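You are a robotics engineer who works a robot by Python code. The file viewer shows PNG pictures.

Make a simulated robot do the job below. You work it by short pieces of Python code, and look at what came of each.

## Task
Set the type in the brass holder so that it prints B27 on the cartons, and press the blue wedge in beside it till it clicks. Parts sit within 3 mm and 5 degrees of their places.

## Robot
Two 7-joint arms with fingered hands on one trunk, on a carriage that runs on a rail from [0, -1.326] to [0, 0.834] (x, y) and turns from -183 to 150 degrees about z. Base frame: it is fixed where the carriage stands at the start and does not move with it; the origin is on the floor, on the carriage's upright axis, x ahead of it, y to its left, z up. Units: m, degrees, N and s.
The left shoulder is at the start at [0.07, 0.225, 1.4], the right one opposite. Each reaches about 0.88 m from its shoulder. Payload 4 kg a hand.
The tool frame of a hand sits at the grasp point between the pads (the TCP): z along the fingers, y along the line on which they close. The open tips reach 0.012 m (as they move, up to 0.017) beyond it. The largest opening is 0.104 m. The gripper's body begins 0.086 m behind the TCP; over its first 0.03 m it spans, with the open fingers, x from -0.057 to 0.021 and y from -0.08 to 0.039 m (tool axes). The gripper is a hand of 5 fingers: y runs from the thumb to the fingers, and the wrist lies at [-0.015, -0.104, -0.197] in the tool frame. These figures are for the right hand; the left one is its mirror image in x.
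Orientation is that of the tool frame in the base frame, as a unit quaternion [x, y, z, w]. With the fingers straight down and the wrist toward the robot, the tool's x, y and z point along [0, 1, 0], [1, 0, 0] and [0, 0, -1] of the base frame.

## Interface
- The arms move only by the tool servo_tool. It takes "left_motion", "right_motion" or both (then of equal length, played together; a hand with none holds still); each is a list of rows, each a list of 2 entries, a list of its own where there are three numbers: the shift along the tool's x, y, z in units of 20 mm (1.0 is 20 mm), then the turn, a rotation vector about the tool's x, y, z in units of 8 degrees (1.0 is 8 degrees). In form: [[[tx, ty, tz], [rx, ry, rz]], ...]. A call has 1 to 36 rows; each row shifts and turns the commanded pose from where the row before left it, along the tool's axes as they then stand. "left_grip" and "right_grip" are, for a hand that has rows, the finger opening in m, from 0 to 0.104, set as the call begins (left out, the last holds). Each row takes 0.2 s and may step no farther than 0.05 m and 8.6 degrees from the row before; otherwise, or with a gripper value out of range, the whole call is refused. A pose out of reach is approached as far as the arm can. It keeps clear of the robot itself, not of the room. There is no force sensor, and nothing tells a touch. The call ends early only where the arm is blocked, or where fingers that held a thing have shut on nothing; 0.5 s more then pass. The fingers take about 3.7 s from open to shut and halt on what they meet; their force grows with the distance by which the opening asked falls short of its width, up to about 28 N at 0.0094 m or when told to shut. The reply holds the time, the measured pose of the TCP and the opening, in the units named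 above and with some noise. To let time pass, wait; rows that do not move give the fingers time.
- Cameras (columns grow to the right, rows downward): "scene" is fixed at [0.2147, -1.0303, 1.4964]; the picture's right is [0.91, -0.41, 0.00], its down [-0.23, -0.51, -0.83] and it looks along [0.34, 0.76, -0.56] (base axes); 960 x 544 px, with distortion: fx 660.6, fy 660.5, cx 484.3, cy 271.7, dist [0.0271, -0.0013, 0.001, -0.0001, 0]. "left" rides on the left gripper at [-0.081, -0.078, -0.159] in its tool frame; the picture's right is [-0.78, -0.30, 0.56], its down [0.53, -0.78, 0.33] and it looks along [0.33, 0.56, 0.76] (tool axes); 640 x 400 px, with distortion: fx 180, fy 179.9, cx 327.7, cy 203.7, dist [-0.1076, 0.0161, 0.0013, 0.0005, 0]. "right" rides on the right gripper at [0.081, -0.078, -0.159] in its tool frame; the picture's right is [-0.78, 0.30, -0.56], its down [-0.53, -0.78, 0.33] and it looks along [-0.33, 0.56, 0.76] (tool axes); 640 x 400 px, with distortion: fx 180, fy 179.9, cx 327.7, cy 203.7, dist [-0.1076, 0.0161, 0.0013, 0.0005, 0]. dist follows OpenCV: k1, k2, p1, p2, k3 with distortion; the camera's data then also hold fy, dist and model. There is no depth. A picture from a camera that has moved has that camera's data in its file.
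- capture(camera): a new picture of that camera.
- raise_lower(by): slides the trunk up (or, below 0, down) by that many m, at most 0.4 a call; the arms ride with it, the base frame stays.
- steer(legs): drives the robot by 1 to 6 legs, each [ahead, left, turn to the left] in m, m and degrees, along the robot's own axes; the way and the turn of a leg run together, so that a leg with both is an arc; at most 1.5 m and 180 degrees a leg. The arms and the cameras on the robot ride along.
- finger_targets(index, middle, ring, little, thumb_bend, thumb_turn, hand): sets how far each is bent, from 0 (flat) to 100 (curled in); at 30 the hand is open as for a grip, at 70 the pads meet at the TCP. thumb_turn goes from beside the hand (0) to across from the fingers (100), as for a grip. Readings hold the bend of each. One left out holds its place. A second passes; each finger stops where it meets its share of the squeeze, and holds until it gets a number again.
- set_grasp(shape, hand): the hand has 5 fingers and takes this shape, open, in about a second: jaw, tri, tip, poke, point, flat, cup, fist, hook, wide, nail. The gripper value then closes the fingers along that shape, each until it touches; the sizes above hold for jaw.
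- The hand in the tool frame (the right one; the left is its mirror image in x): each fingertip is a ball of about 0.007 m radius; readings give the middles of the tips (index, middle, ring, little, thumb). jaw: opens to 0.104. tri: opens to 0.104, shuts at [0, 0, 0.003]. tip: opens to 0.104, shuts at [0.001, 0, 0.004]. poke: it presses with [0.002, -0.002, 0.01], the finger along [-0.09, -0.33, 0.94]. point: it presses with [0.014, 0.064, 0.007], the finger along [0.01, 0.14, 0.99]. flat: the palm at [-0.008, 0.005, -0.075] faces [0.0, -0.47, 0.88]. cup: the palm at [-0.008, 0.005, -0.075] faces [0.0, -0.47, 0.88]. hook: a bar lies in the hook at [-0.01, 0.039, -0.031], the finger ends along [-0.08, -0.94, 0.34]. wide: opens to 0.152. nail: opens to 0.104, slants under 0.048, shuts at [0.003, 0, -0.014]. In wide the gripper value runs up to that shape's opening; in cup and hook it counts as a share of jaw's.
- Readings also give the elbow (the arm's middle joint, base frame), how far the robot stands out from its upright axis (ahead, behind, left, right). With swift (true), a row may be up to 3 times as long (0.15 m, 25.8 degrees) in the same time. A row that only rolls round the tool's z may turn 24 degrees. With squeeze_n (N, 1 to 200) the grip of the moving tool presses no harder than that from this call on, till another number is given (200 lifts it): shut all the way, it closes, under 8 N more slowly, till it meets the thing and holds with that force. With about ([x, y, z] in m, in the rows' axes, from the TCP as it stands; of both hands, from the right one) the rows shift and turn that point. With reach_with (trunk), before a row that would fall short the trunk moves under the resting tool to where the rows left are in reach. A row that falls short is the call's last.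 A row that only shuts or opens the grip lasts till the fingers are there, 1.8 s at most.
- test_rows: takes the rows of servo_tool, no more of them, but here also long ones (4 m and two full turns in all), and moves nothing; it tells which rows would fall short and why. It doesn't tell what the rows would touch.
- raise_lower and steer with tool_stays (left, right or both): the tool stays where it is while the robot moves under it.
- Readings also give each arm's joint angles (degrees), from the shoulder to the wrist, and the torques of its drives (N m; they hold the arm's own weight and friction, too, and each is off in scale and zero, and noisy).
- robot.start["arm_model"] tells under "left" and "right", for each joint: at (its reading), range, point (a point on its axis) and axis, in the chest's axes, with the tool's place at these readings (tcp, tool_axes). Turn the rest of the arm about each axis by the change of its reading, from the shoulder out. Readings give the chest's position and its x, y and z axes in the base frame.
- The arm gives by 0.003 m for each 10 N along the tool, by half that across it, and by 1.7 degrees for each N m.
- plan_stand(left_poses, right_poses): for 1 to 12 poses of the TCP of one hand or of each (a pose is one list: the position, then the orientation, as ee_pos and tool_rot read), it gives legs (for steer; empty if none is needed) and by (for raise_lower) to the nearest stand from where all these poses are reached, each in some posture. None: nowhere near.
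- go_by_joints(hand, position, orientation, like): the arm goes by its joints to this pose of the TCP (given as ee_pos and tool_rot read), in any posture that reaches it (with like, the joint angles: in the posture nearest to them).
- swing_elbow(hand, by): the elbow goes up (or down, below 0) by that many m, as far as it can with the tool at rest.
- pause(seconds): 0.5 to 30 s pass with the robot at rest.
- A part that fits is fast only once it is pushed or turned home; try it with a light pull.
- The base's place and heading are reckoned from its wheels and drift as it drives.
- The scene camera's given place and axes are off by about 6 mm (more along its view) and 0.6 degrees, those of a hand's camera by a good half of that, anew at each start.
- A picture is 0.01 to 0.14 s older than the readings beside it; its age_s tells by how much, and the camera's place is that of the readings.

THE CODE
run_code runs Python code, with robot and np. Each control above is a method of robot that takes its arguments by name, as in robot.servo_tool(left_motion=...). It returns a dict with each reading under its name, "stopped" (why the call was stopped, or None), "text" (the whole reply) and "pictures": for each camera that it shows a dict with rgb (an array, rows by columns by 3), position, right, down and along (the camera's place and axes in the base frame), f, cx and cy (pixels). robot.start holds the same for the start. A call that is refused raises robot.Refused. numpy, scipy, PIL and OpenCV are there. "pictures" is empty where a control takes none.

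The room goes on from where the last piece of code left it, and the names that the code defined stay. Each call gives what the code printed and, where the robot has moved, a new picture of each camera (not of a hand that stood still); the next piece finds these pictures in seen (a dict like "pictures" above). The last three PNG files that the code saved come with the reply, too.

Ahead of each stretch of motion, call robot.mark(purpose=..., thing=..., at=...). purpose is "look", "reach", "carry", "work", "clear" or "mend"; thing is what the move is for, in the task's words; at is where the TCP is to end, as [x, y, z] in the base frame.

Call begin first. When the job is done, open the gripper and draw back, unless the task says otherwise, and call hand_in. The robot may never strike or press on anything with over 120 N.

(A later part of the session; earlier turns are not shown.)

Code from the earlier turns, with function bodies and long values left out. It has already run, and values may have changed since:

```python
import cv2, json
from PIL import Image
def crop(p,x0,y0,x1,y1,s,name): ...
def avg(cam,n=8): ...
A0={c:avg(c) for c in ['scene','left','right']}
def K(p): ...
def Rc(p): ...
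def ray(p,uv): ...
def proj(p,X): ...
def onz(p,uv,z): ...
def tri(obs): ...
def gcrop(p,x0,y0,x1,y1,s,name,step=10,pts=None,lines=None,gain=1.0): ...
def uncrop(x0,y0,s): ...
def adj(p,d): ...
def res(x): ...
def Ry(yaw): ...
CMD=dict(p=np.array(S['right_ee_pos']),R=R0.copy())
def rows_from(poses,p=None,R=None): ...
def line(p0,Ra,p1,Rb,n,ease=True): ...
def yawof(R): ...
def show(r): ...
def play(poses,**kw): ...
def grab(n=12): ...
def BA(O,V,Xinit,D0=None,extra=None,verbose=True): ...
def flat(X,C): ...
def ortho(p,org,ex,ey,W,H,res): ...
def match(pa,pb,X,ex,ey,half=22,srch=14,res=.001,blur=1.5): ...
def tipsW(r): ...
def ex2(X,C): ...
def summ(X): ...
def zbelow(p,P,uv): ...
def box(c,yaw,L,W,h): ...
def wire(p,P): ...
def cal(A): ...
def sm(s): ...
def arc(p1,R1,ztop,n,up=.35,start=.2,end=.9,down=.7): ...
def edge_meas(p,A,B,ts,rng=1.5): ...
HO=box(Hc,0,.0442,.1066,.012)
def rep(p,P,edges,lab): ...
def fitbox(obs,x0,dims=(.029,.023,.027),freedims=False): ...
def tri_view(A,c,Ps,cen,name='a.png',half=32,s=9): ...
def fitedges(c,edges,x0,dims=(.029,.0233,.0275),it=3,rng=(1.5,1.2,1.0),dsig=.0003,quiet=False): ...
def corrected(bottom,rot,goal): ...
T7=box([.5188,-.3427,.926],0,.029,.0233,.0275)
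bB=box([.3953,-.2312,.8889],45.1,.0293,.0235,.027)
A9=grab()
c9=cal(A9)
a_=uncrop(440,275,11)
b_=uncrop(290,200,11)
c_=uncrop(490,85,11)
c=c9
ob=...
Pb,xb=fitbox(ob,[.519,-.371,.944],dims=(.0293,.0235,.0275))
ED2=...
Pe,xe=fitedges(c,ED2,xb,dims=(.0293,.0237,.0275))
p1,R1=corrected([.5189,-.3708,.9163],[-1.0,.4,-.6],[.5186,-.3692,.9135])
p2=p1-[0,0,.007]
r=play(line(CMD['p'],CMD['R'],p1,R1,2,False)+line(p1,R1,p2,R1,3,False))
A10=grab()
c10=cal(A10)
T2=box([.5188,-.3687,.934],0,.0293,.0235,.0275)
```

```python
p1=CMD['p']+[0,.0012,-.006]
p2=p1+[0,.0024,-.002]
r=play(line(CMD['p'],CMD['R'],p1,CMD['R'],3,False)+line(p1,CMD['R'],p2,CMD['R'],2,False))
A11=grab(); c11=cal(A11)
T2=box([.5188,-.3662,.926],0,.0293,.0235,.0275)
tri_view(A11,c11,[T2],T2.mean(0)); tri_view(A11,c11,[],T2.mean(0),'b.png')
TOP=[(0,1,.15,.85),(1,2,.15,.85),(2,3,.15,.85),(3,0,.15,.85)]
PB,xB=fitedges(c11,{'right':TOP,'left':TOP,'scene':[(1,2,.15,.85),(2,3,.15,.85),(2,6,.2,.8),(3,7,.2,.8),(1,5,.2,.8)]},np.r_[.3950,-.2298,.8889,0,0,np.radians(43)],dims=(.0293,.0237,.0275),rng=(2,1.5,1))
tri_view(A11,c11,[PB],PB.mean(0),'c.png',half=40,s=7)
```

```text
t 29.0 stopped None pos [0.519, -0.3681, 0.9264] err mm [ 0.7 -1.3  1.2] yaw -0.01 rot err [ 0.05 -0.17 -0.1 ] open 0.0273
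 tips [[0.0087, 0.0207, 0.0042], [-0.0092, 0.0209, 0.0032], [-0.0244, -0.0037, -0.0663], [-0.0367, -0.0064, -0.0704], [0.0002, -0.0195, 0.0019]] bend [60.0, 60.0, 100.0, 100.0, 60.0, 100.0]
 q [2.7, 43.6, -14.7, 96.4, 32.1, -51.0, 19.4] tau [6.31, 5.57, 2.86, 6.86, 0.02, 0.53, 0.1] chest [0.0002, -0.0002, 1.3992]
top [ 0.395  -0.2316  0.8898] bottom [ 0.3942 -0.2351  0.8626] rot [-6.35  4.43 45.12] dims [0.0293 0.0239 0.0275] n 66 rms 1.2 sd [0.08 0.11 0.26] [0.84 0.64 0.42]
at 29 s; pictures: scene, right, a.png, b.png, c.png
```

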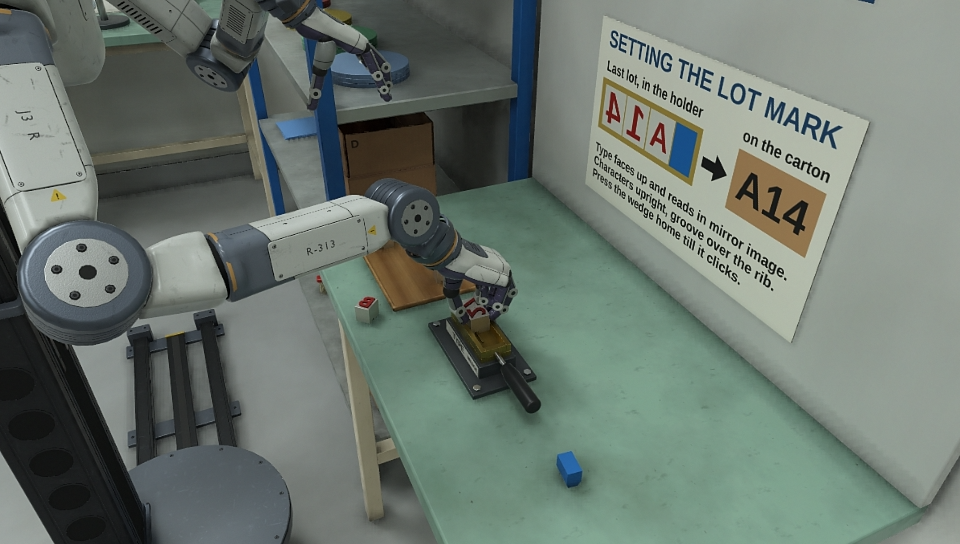

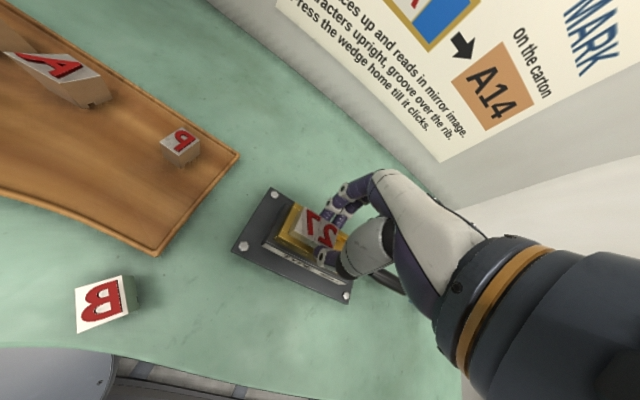

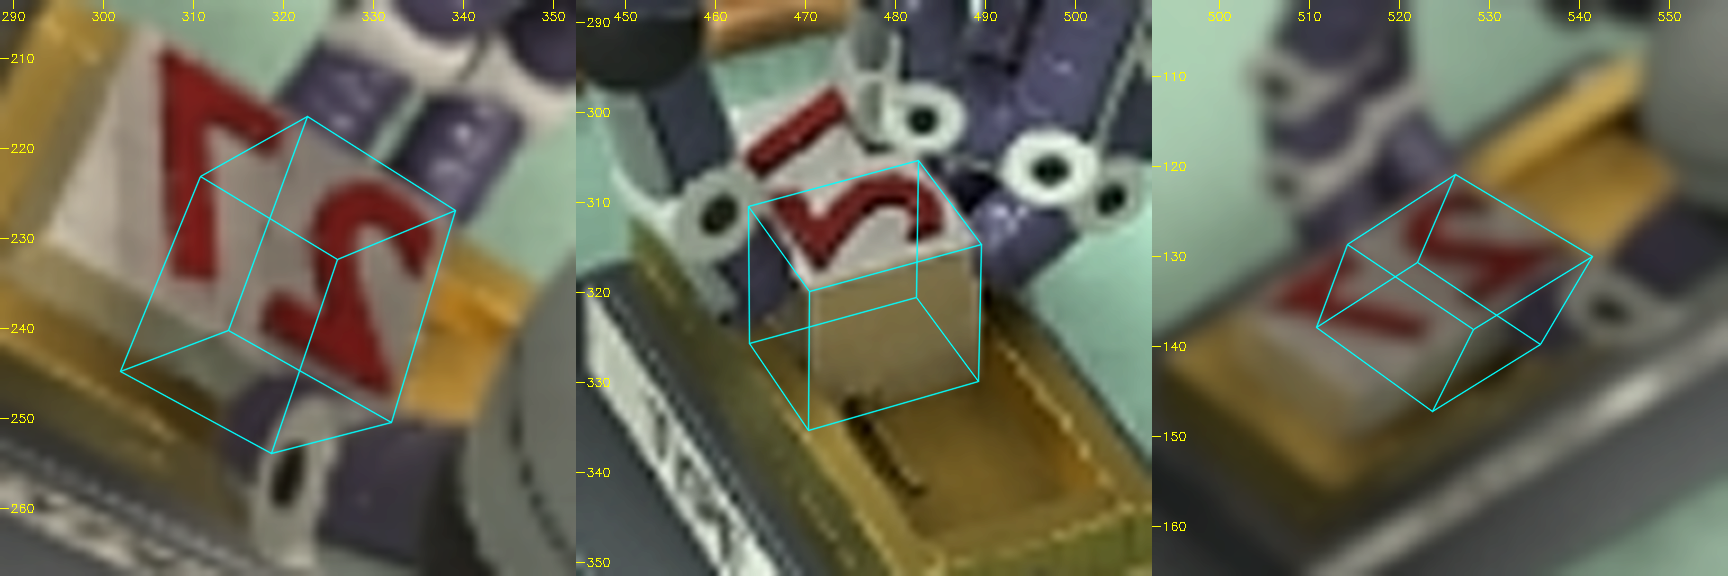

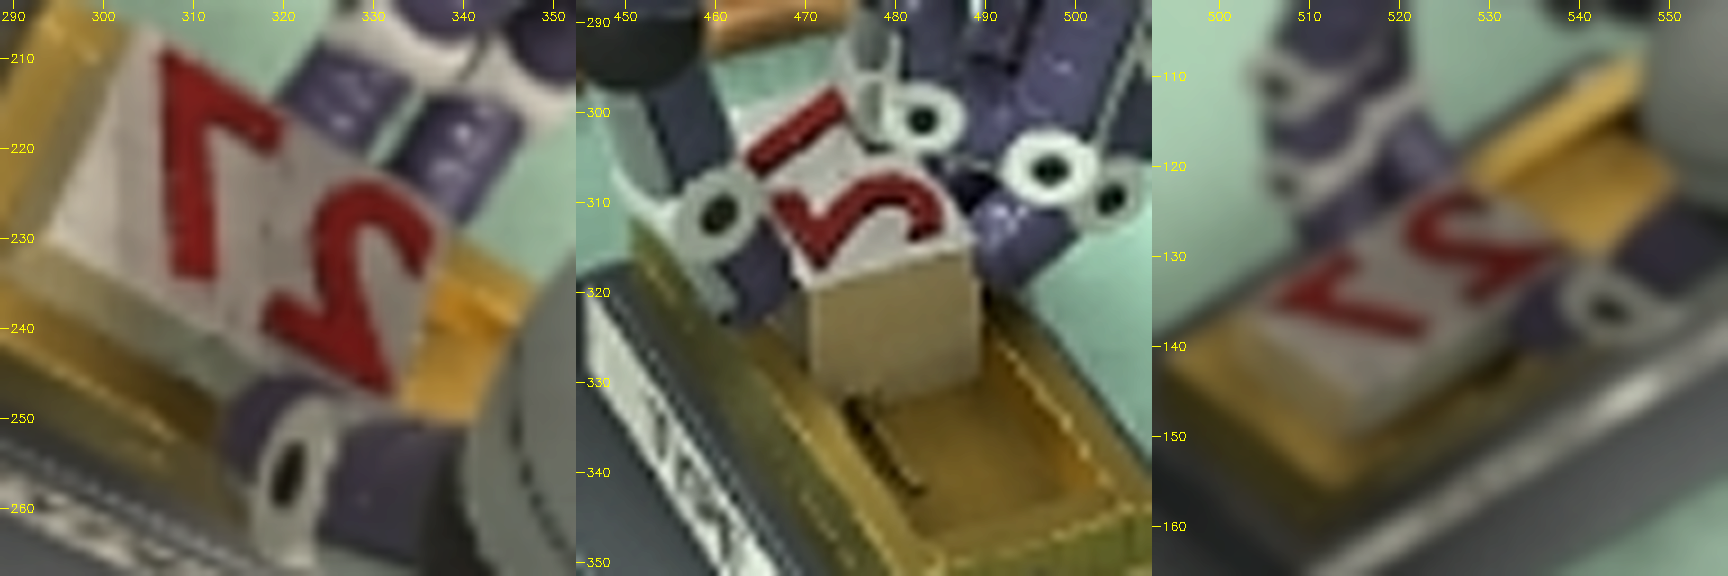

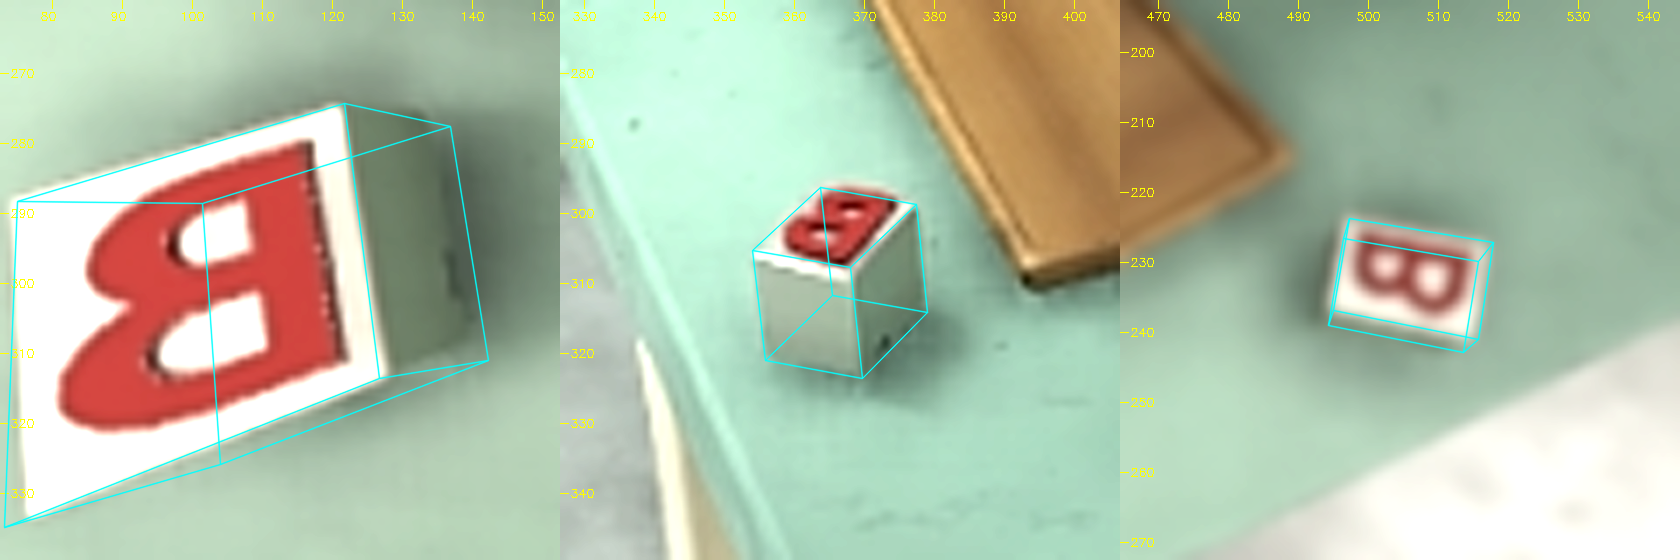

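```python
print(cv2.phaseCorrelate(A0['left']['f32'][215:250,488:525].mean(2).astype(float),A11['left']['f32'][215:250,488:525].mean(2).astype(float)))
robot.mark(purpose='clear',thing='type 2',at=[.5185,-.367,.951])
p0=CMD['p'].copy()
r=play([(p0,CMD['R'])]*3+[(p0+[0,0,z],CMD['R']) for z in(.001,.006,.016,.026)],right_grip=.042)
robot.mark(purpose='reach',thing='type B',at=[.3953,-.2312,.888])
tgt=np.array([.3950,-.2305,.8885])
ps=arc(tgt+[0,0,.022],Ry(45.1),.96,12,up=.2,start=0,end=.92,down=.45)
ps+=line(ps[-1][0],Ry(45.1),tgt,Ry(45.1),4)
print(robot.test_rows(right_motion=rows_from(ps))['text'][:200])
r=play(ps)
A12=grab(); c12=cal(A12)
tri_view(A12,c12,[bB],bB.mean(0)); tri_view(A12,c12,[T7,T2],T2.mean(0),'b.png')
```

```text
((0.14841358606450683, 0.23919098648113746), 1.0009080857781616)
t 31.5 stopped None pos [0.5181, -0.3661, 0.9508] err mm [-0.2  0.7 -0.4] yaw 0.16 rot err [ 0.05 -0.17  0.06] open 0.044
 tips [[0.0093, 0.0278, 0.0042], [-0.0095, 0.0278, 0.0034], [-0.0249, -0.0074, -0.0551], [-0.0358, -0.0073, -0.0619], [-0.0002, -0.0291, 0.0032]] bend [54.0, 54.0, 95.0, 96.0, 52.0, 100.0]
 q [2.9, 45.3, -13.5, 100.1, 33.3, -54.5, 20.6] tau [6.73, 6.53, 4.14, 7.15, -0.3, 0.68, 0.12] chest [0.0, 0.0001, 1.3992]
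every row is in reach
right fingertips at the last pose, as now bent (base frame): [[0.409, -0.204, 0.884], [0.422, -0.217, 0.885], [0.408, -0.253, 0.943], [0.416, -0.261, 0.95], [0.375, -0.251, 0.885
t 35.2 stopped None pos [0.396, -0.2299, 0.8882] err mm [ 1.   0.6 -0.3] yaw 45.08 rot err [-0.04 -0.11 -0.02] open 0.044
 tips [[0.0093, 0.0278, 0.0042], [-0.0095, 0.0278, 0.0034], [-0.0249, -0.0074, -0.0551], [-0.0358, -0.0073, -0.0619], [-0.0002, -0.0291, 0.0032]] bend [54.0, 54.0, 95.0, 96.0, 52.0, 100.0]
 q [-3.3, 50.8, -32.0, 108.3, 49.1, -40.0, -14.8] tau [4.24, 5.41, 3.35, 7.23, 0.01, 0.83, 0.11] chest [0.0001, 0.0, 1.3992]
at 35 s; pictures: scene, right, a.png, b.png
```

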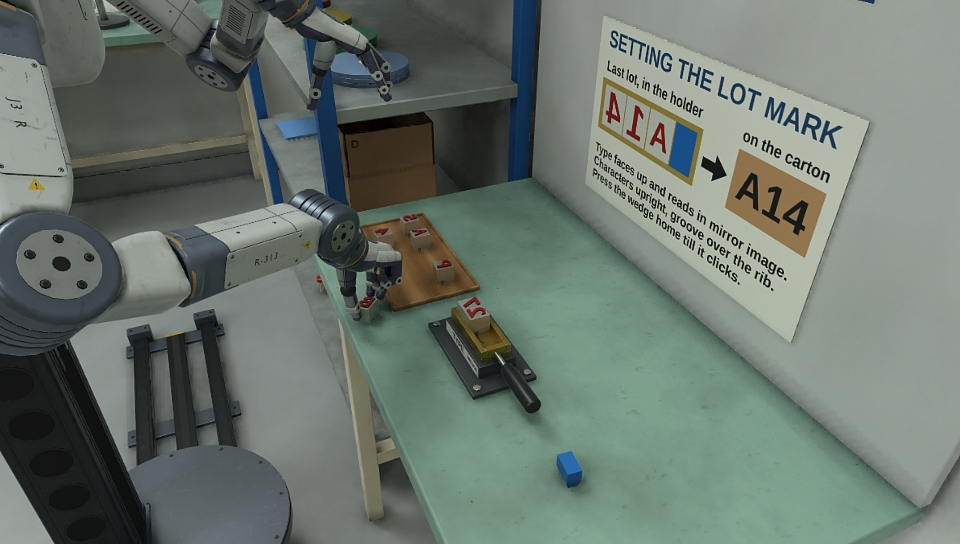

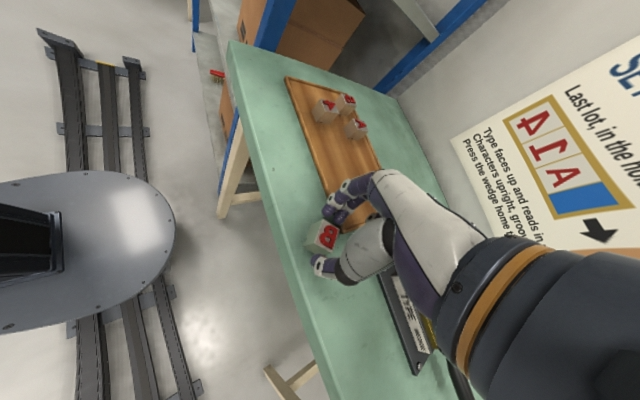

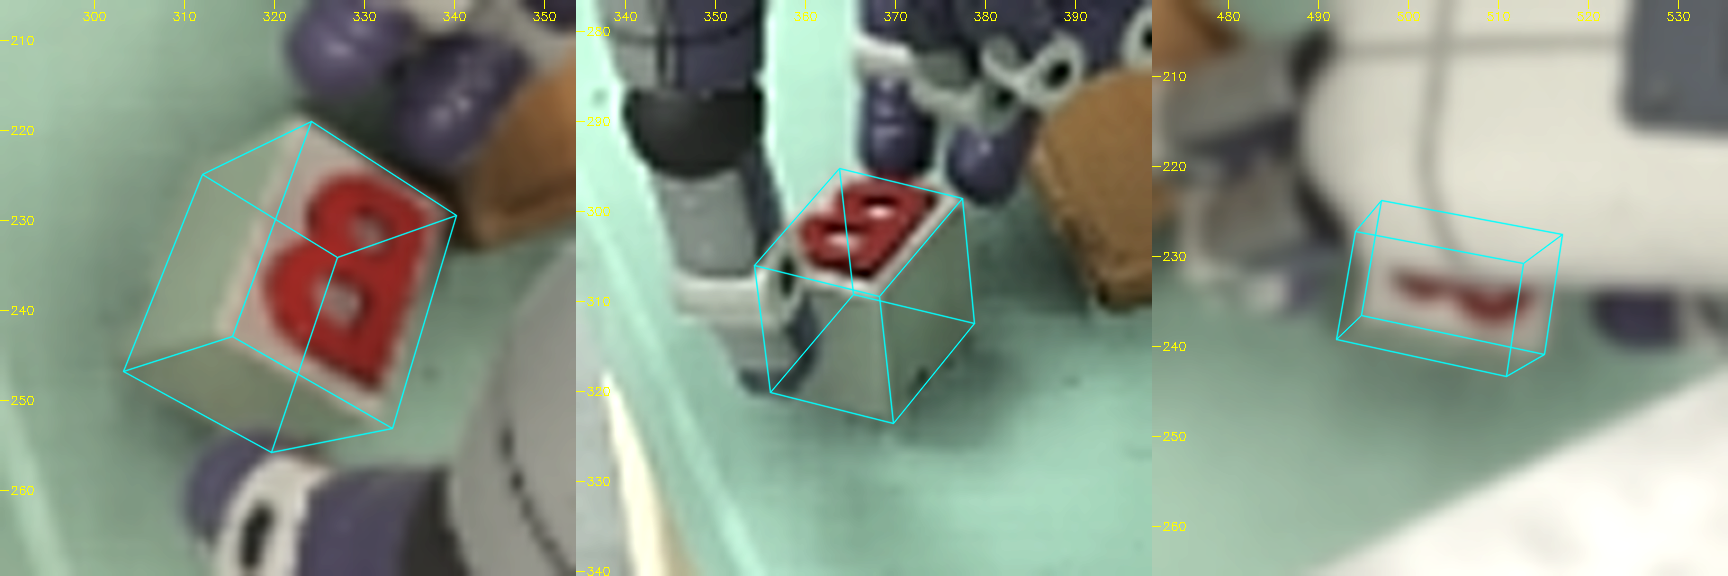

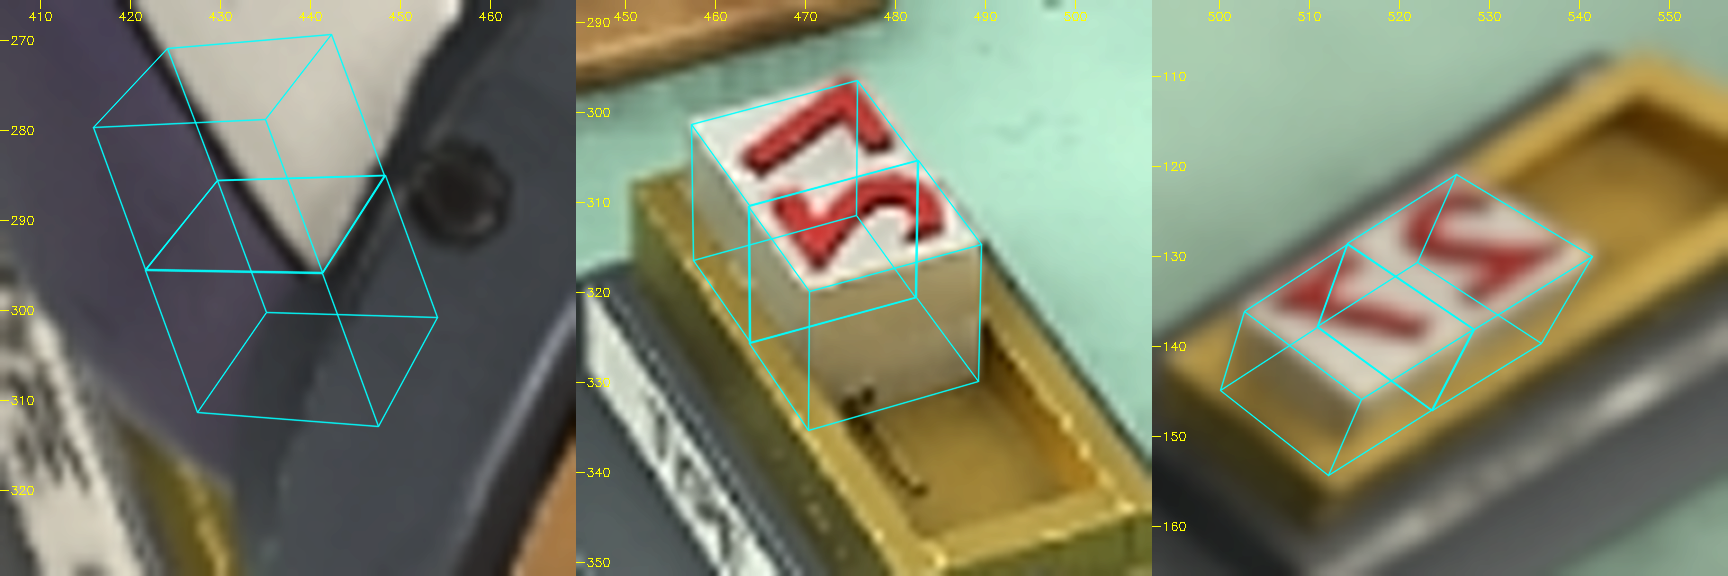

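```python
r=play([(CMD['p']+[-.0005,-.0005,-.0003],CMD['R'])]*5,right_grip=0.0,squeeze_n=12)
assert .023<r['right_opening']<.031
robot.mark(purpose='carry',thing='type B',at=[.519,-.3915,.926])
r=play(arc([.5188,-.3950,.943],Ry(-.3),.968,18,up=.33,start=.15,end=.82,down=.72))
A13=grab(); c13=cal(A13)
gcrop(A13['right'],290,200,370,280,11,'a.png',gain=1.3)
gcrop(A13['scene'],448,285,528,365,11,'b.png',gain=1.7)
gcrop(A13['left'],505,75,585,155,11,'c.png',gain=1.3)
```

```text
t 37.4 stopped None pos [0.3943, -0.2313, 0.8886] err mm [-0.2 -0.3  0.4] yaw 45.08 rot err [-0.04 -0.11 -0.02] open 0.0252
 tips [[0.0087, 0.0189, 0.0038], [-0.0088, 0.0192, 0.0026], [-0.0245, -0.0065, -0.0636], [-0.0371, -0.006, -0.0695], [0.0003, -0.0207, 0.0026]] bend [61.0, 61.0, 100.0, 100.0, 59.0, 100.0]
 q [-3.4, 50.9, -32.0, 108.4, 49.2, -39.9, -14.9] tau [4.54, 5.49, 3.23, 6.72, 0.07, 0.76, 0.07] chest [-0.0001, 0.0, 1.3992]
t 41.3 stopped None pos [0.5193, -0.3934, 0.9426] err mm [ 0.5  1.6 -0.4] yaw -0.32 rot err [-0.16 -0.16 -0.02] open 0.0252
 tips [[0.0087, 0.0189, 0.0038], [-0.0088, 0.0192, 0.0026], [-0.0251, -0.0043, -0.0645], [-0.0363, -0.0056, -0.0709], [0.0003, -0.0207, 0.0026]] bend [61.0, 61.0, 100.0, 100.0, 59.0, 100.0]
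 q [3.3, 48.2, -14.8, 96.6, 35.5, -51.1, 19.6] tau [7.06, 6.87, 4.51, 6.52, -0.39, 0.86, 0.06] chest [0.0002, -0.0001, 1.3992]
at 41 s; pictures: scene, right, a.png, b.png, c.png
```

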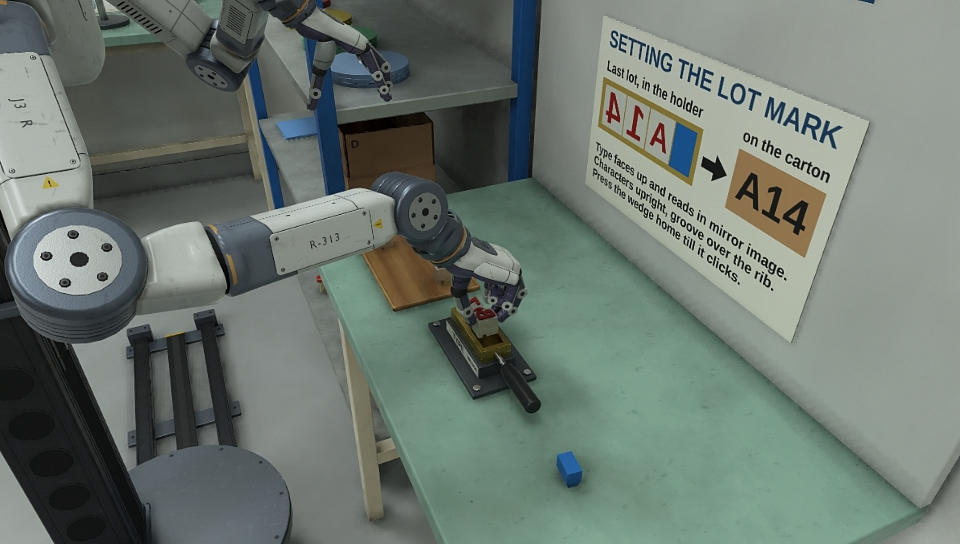

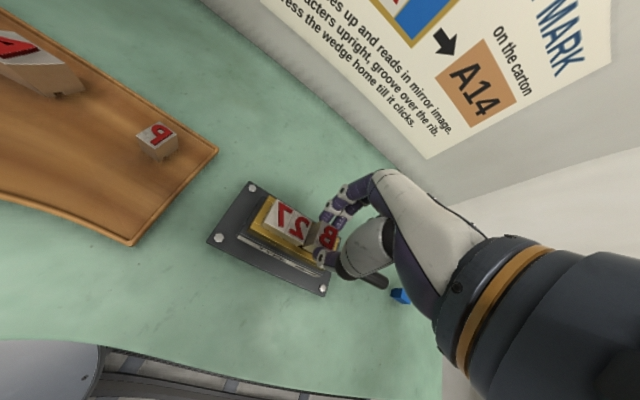

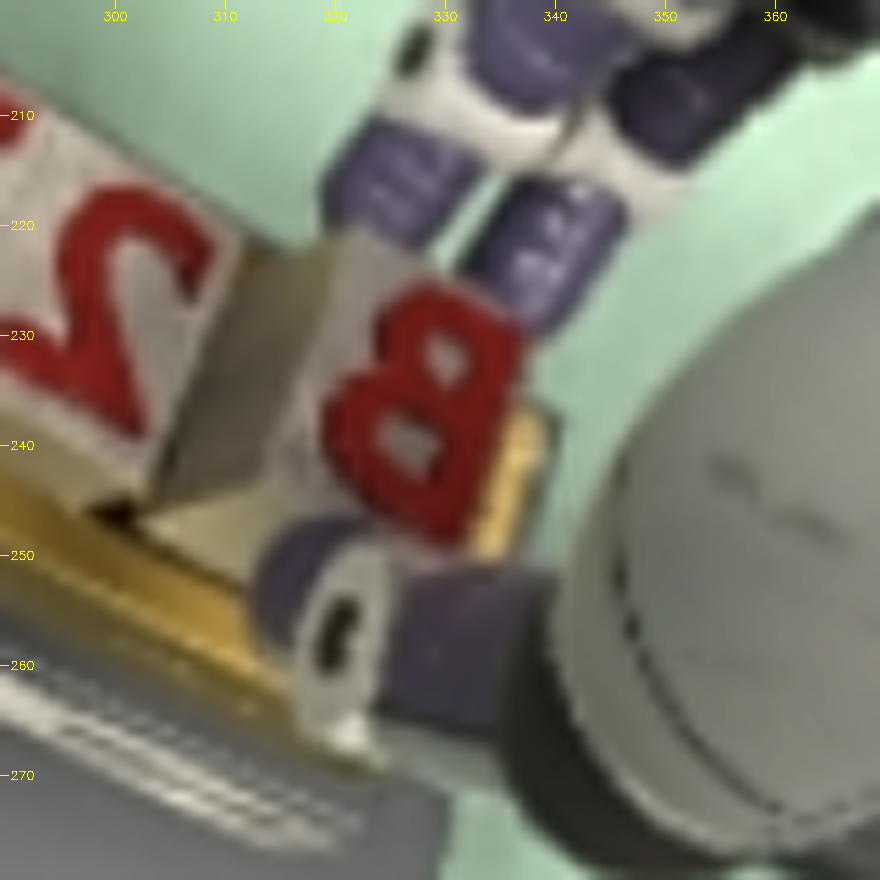

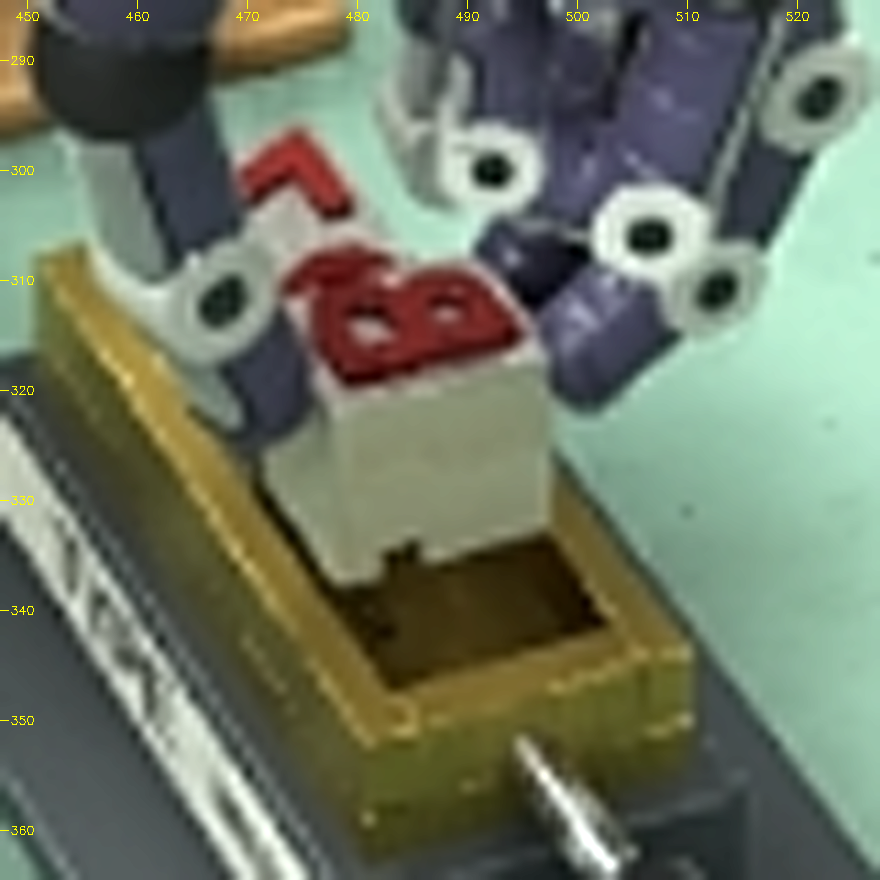

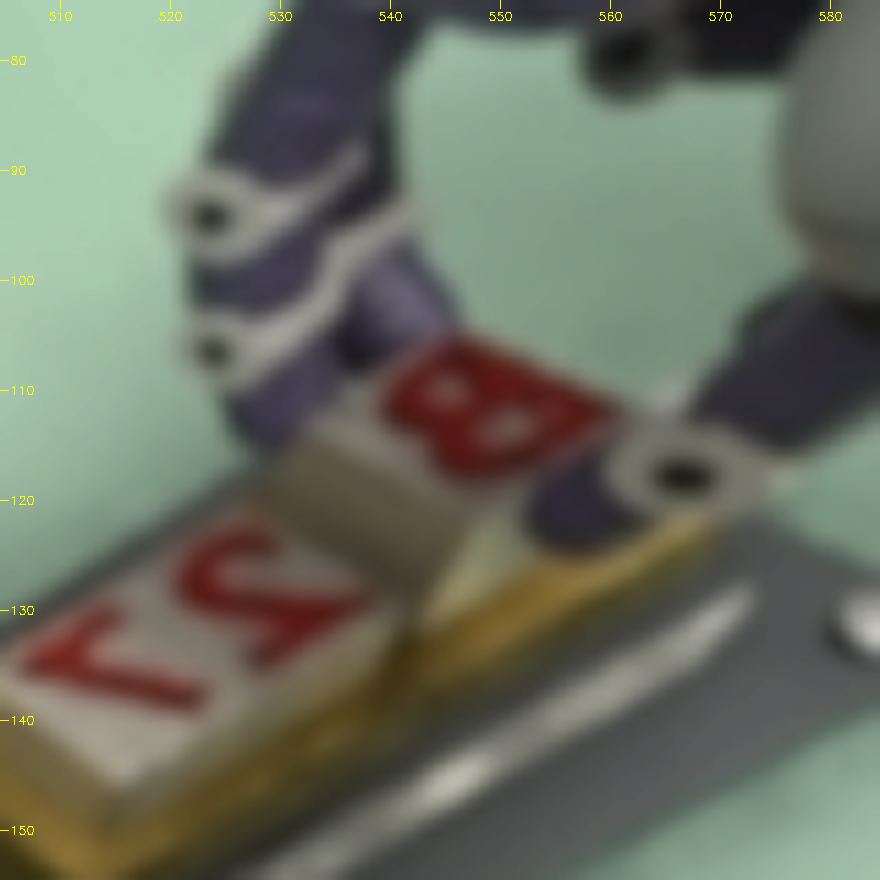

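```python
a_=uncrop(448,285,11); b_=uncrop(290,200,11); c_=uncrop(505,75,11)
c=c13
ob=[(c['scene'],2,a_(336,410)),(c['scene'],1,a_(548,352)),(c['scene'],6,a_(340,590)),(c['scene'],5,a_(552,529)),
(c['right'],0,b_(345,222)),(c['right'],3,b_(258,485)),(c['right'],7,b_(133,520)),
(c['left'],0,c_(308,422)),(c['left'],7,c_(408,632)),(c['left'],3,c_(478,518)),(c['left'],1,c_(455,328))]
Pb,xb=fitbox(ob,[.518,-.393,.943],dims=(.0293,.0235,.0275))
Pe,xe=fitedges(c,ED2,xb,dims=(.0293,.0237,.0275))
rep(c['right'],HO,[(2,3,.3,.97),(3,0,.15,.85)],'r O')
rep(c['left'],HO,[(2,3,.3,.97),(3,0,.15,.85)],'l O')
tri_view(A13,c,[Pb],Pe.mean(0))
```

```text
top [ 0.5175 -0.3935  0.9422] bottom [ 0.5182 -0.3942  0.9147] rot [-1.53 -1.43 -0.24] [] res [-0.4  0.5  0.1 -0.1 -0.2  0.1 -0.  -0.3  1.7 -0.4  0.4 -0.2  0.4  0.3 -0.7  0.5 -0.1  1.   0.1  1.1  0.1 -0. ]
top [ 0.5177 -0.3926  0.9429] bottom [ 0.5182 -0.3949  0.9145] rot [-4.53 -0.89 -0.71] dims [0.029  0.023  0.0284] n 57 rms 1.17 sd [0.27 0.11 0.2 ] [0.79 0.86 0.62]
r O 2 3 x 0.4957 d mm [-0.8 -1.  -1.  -1.  -1.  -0.7 -0.5]
r O 3 0 y -0.3216 d mm [1.  1.1 1.3 1.1 1.  1.1 0.9]
l O 2 3 x 0.4962 d mm [-0.7 -0.9 -0.4 -0.5 -0.2 -0.4]
l O 3 0 y -0.3221 d mm [0.5 0.7 0.2 0.4 0.6 0.8 0.6]
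at 41 s; pictures: a.png
```

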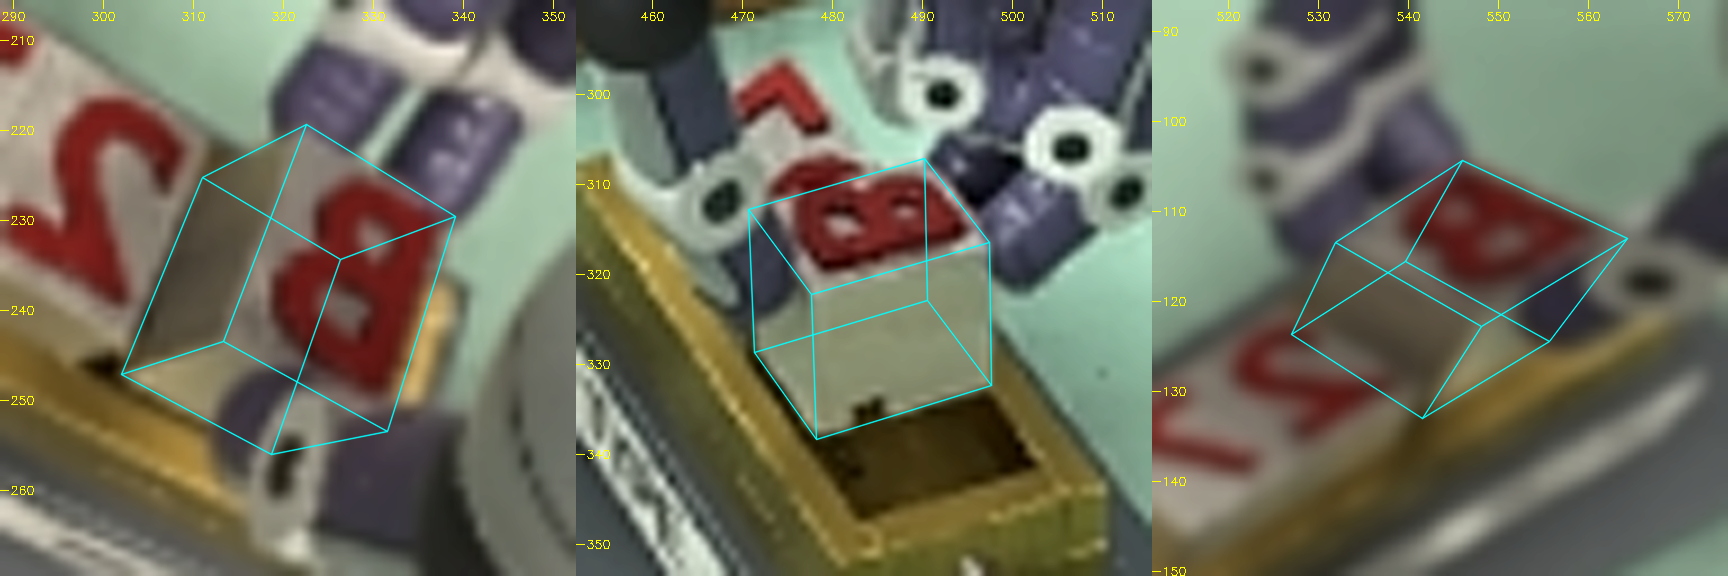

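```python
p1,R1=corrected([.5185,-.3944,.9152],[-1.0,-.9,-.4],[.5186,-.3928,.9130])
p2=p1-[0,0,.0065]
r=play(line(CMD['p'],CMD['R'],p1,R1,2,False)+line(p1,R1,p2,R1,3,False))
A14=grab(); c14=cal(A14)
TB=box([.5188,-.3925,.934],0,.0293,.0235,.0275)
tri_view(A14,c14,[TB],TB.mean(0))
Image.fromarray(np.hstack([gcrop(A['right'],295,205,355,265,12,None,gain=1.3) for A in(A13,A14)])).save('b.png')
```

```text
t 42.7 stopped None pos [0.5207, -0.3936, 0.9339] err mm [ 1.4  0.3 -0.4] yaw 0.17 rot err [-0.19 -0.26  0.06] open 0.0265
 tips [[0.0087, 0.0189, 0.0038], [-0.0091, 0.0191, 0.004], [-0.0247, -0.0037, -0.0653], [-0.0363, -0.0056, -0.0709], [-0.0013, -0.0211, 0.0015]] bend [61.0, 61.0, 100.0, 100.0, 59.0, 100.0]
 q [4.1, 47.9, -15.6, 94.7, 37.6, -50.4, 17.9] tau [5.6, 6.6, 3.65, 6.05, -0.15, 0.32, 0.1] chest [0.0007, -0.0009, 1.4004]
at 43 s; pictures: scene, right, a.png, b.png
```

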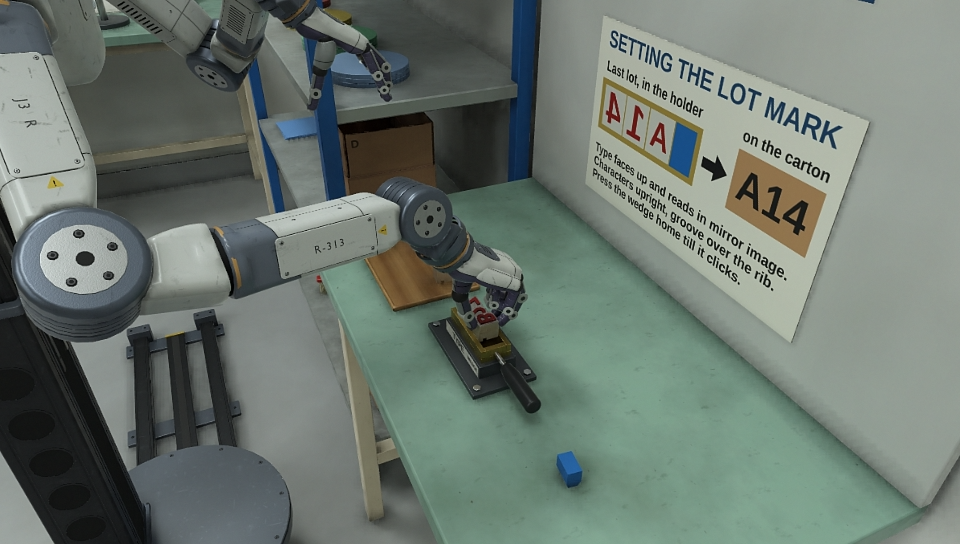

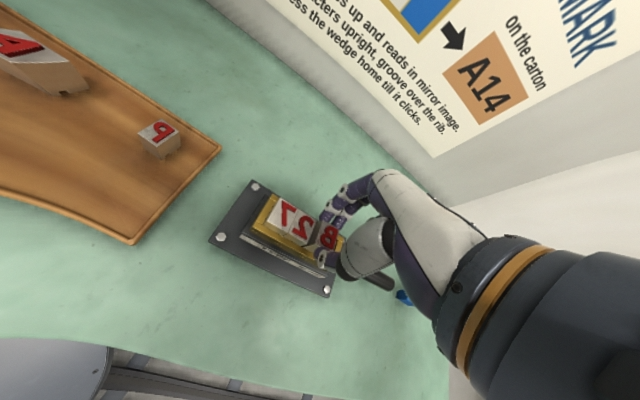

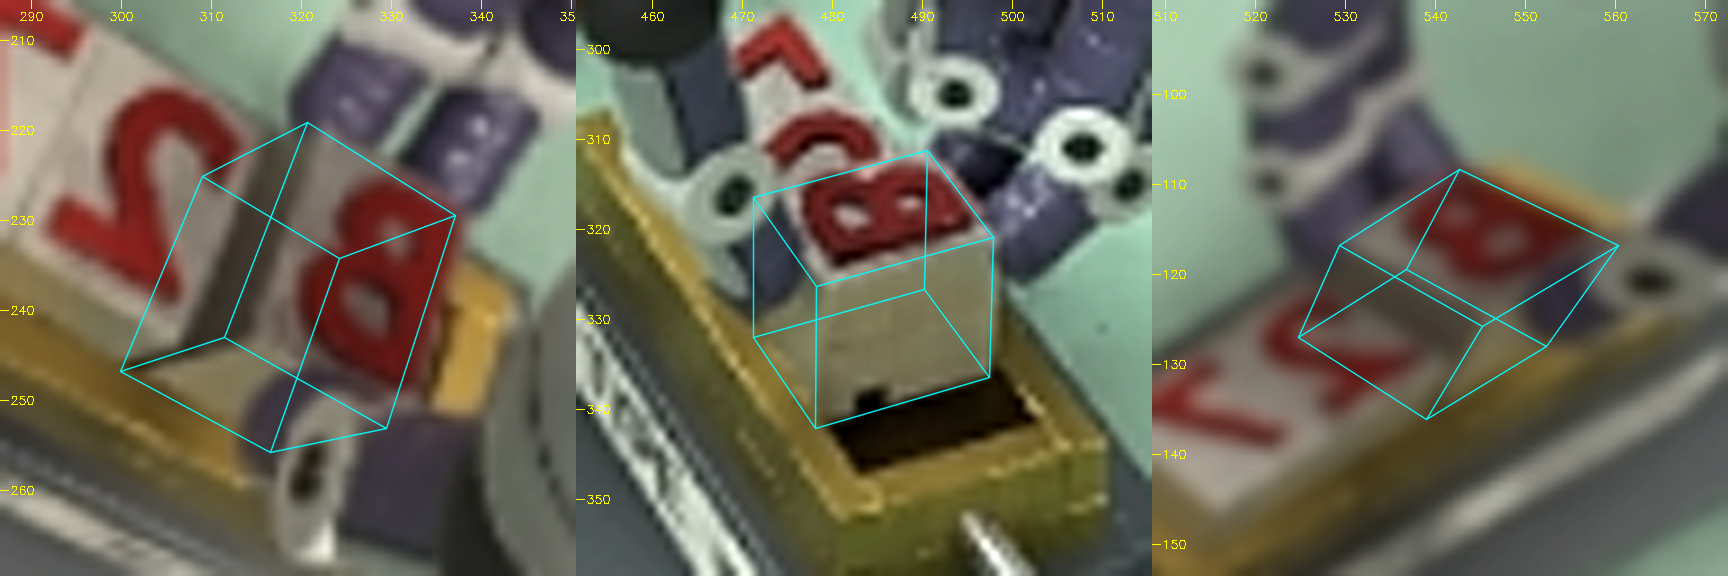

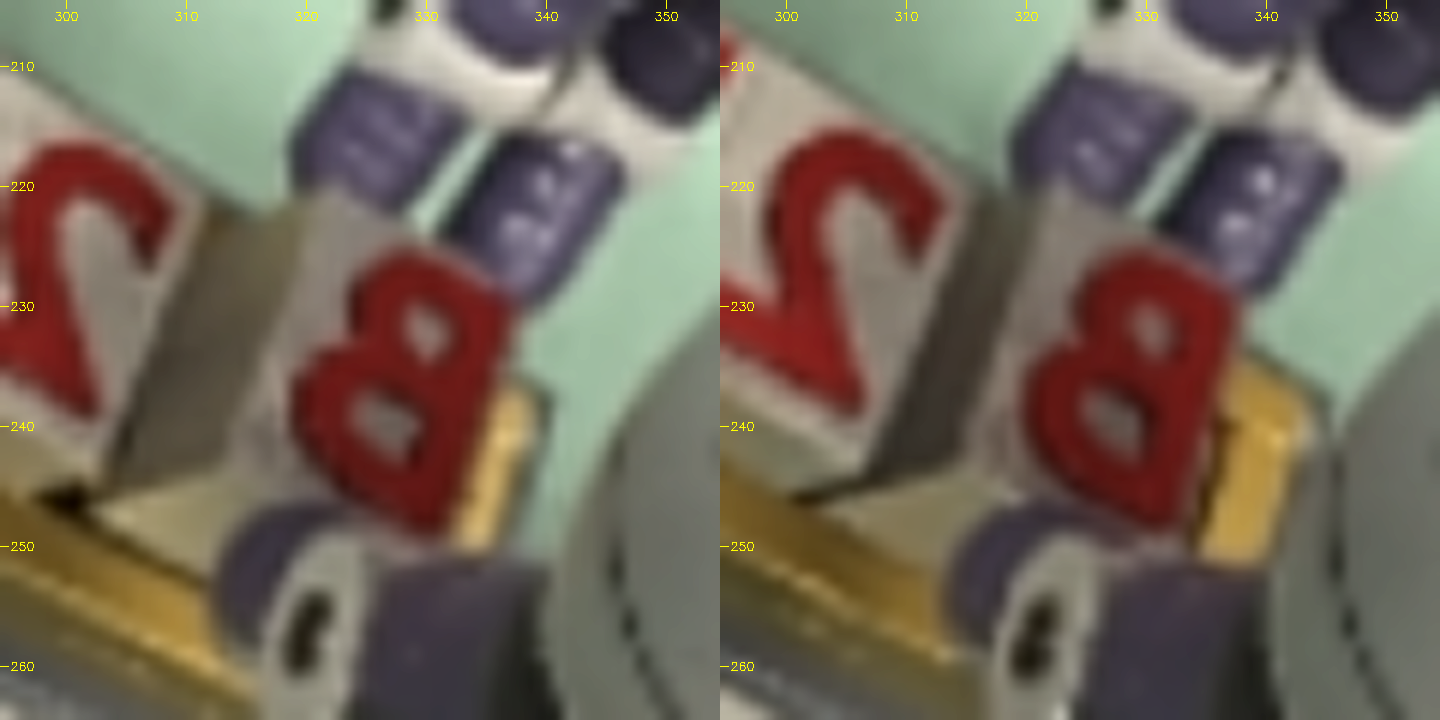

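```python
Image.fromarray(np.hstack([gcrop(A14['scene'],462,305,512,355,14,None,gain=1.9),gcrop(A10['scene'],455,295,505,345,14,None,gain=1.9)])).save('a.png')
Image.fromarray(np.hstack([gcrop(A['right'],290,225,330,265,17,None,gain=1.7) for A in(A14,A10)])).save('b.png')
E3={'scene':[(1,2,.15,.85),(5,6,.1,.55),(2,6,.2,.7),(1,5,.3,.7)],'right':[(0,3,.15,.85),(3,7,.3,.7),(0,1,.1,.4)],'left':[(0,3,.15,.85),(3,7,.2,.6),(1,2,.3,.7)]}
P_,x_=fitedges(c14,E3,np.r_[.5188,-.3935,.935,0,0,0],dims=(.0293,.0237,.0275),dsig=.0001)
_=fitedges(c10,E3,np.r_[.5188,-.3685,.934,0,0,0],dims=(.0293,.0237,.0275),dsig=.0001)
rep(c14['right'],HO,[(2,3,.3,.97),(3,0,.15,.85)],'r O')
rep(c14['left'],HO,[(2,3,.3,.97),(3,0,.15,.85)],'l O')
```

```text
top [ 0.5186 -0.3939  0.937 ] bottom [ 0.5189 -0.3957  0.9095] rot [-3.88 -0.65 -0.93] dims [0.0293 0.0237 0.0275] n 32 rms 1.12 sd [0.31 0.13 0.18] [0.73 1.16 0.57]
top [ 0.5191 -0.3689  0.9335] bottom [ 0.5193 -0.3683  0.906 ] rot [ 1.13 -0.48  0.01] dims [0.0293 0.0237 0.0275] n 36 rms 0.76 sd [0.28 0.1  0.16] [0.67 1.06 0.56]
r O 2 3 x 0.4968 d mm [ 0.1  1.7  0.1 -0.2  0.1 -0.1  0.1]
r O 3 0 y -0.3234 d mm [-0.8 -0.7 -0.6 -0.7 -0.6 -0.6 -0.8]
l O 2 3 x 0.4963 d mm [-0.5 -0.7  0.2 -0.4]
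l O 3 0 y -0.3222 d mm [0.5 0.5 0.5 0.7 0.6 0.4 0.6]
at 43 s; pictures: a.png, b.png
```

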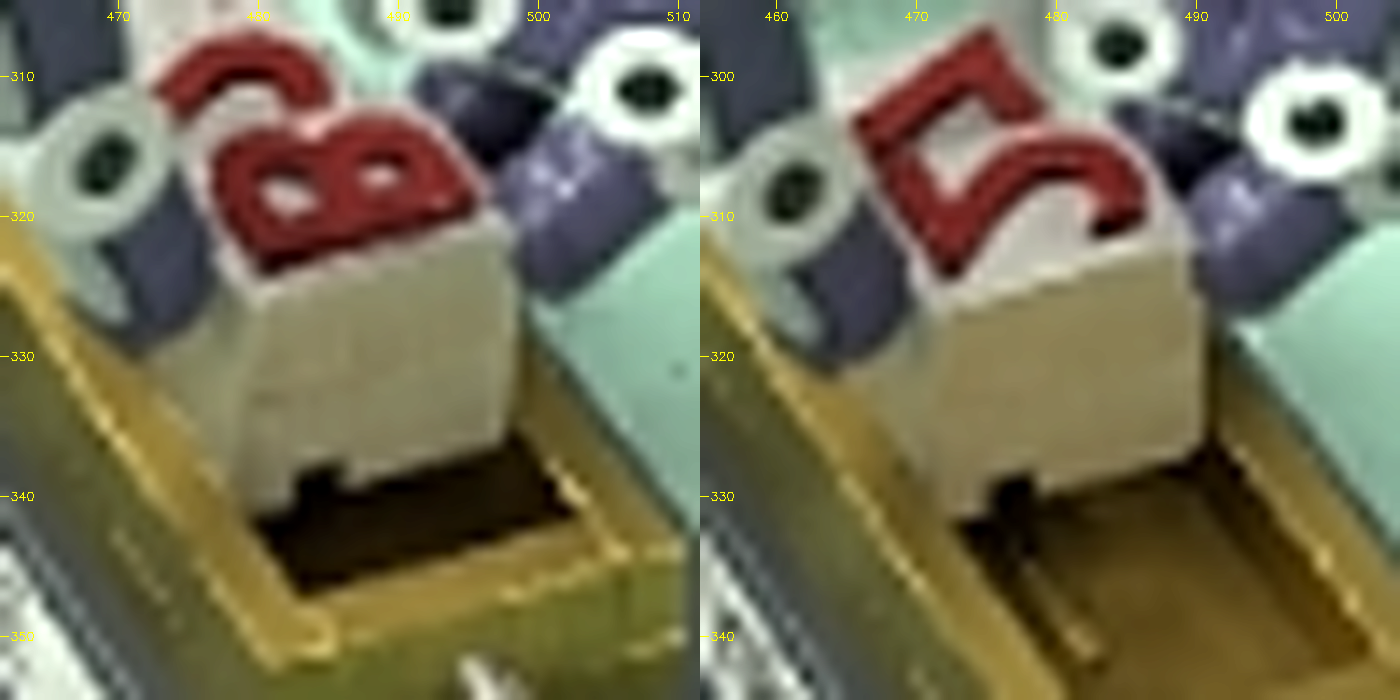

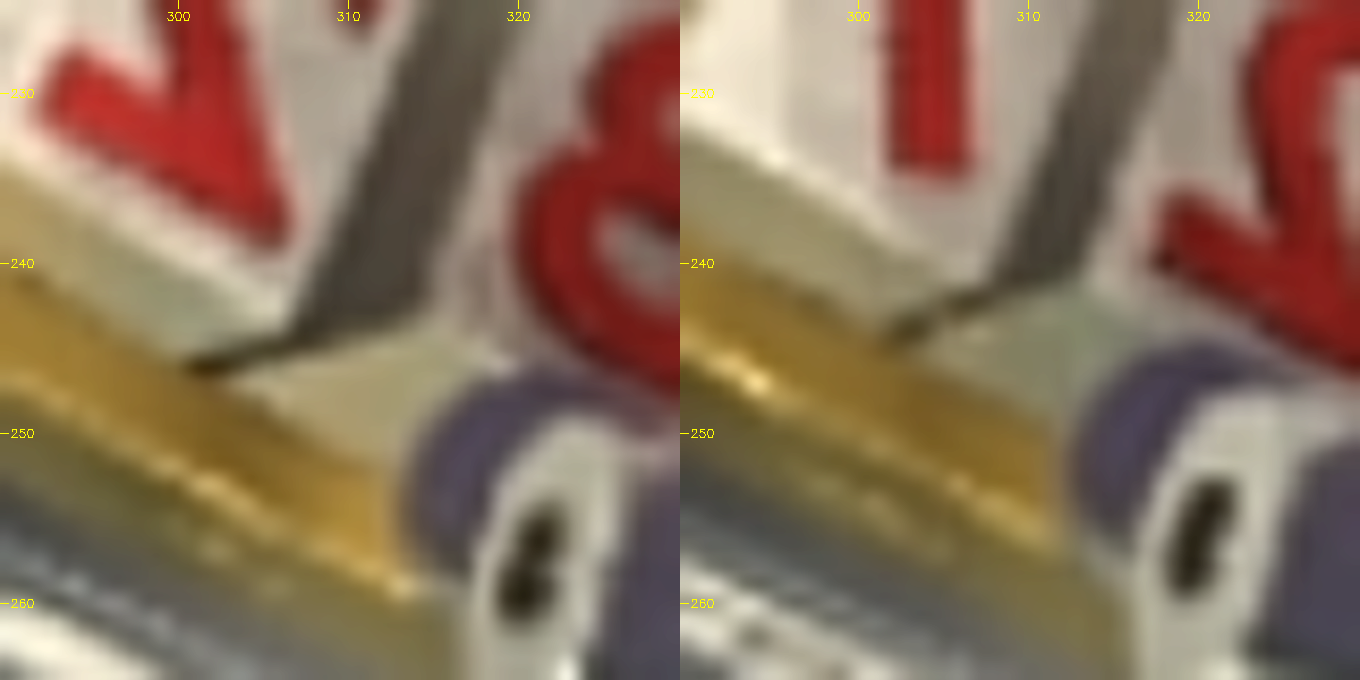

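```python
p1=CMD['p']+[.0015,.0005,.001]
r=play(line(CMD['p'],CMD['R'],p1,CMD['R'],2,False))
A15=grab(); c15=cal(A15)
Image.fromarray(np.hstack([gcrop(A['scene'],462,305,512,355,14,None,gain=1.9) for A in(A14,A15)])).save('a.png')
Image.fromarray(np.hstack([gcrop(A['right'],295,205,355,265,10,None,gain=1.3) for A in(A13,A14,A15)])).save('b.png')
P_,x_=fitedges(c15,E3,np.r_[.5188,-.3935,.935,0,0,0],dims=(.0293,.0237,.0275),dsig=.0001)
rep(c15['right'],HO,[(2,3,.3,.97),(3,0,.15,.85)],'r O')
```

```text
t 43.4 stopped None pos [0.5206, -0.3923, 0.9359] err mm [-0.2  1.1  0.6] yaw 0.17 rot err [-0.19 -0.26  0.06] open 0.0266
 tips [[0.0087, 0.0189, 0.0038], [-0.0091, 0.0191, 0.004], [-0.0247, -0.0037, -0.0653], [-0.0363, -0.0056, -0.0709], [-0.0005, -0.0214, 0.0025]] bend [61.0, 61.0, 100.0, 100.0, 59.0, 100.0]
 q [4.3, 47.8, -15.7, 94.7, 37.5, -50.6, 18.0] tau [7.3, 6.88, 4.13, 6.86, -0.21, 0.58, 0.11] chest [0.0003, -0.001, 1.4004]
top [ 0.5197 -0.3914  0.9349] bottom [ 0.5186 -0.3919  0.9074] rot [-1.07  2.45  1.31] dims [0.0293 0.0237 0.0275] n 34 rms 0.85 sd [0.3  0.13 0.28] [1.09 1.17 0.51]
r O 2 3 x 0.4957 d mm [ 2.1 -1.1 -1.2 -1.1 -1.  -0.9 -0.9]
r O 3 0 y -0.3214 d mm [1.3 1.4 1.3 1.3 1.4 1.3 1.4]
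at 43 s; pictures: scene, a.png, b.png
```

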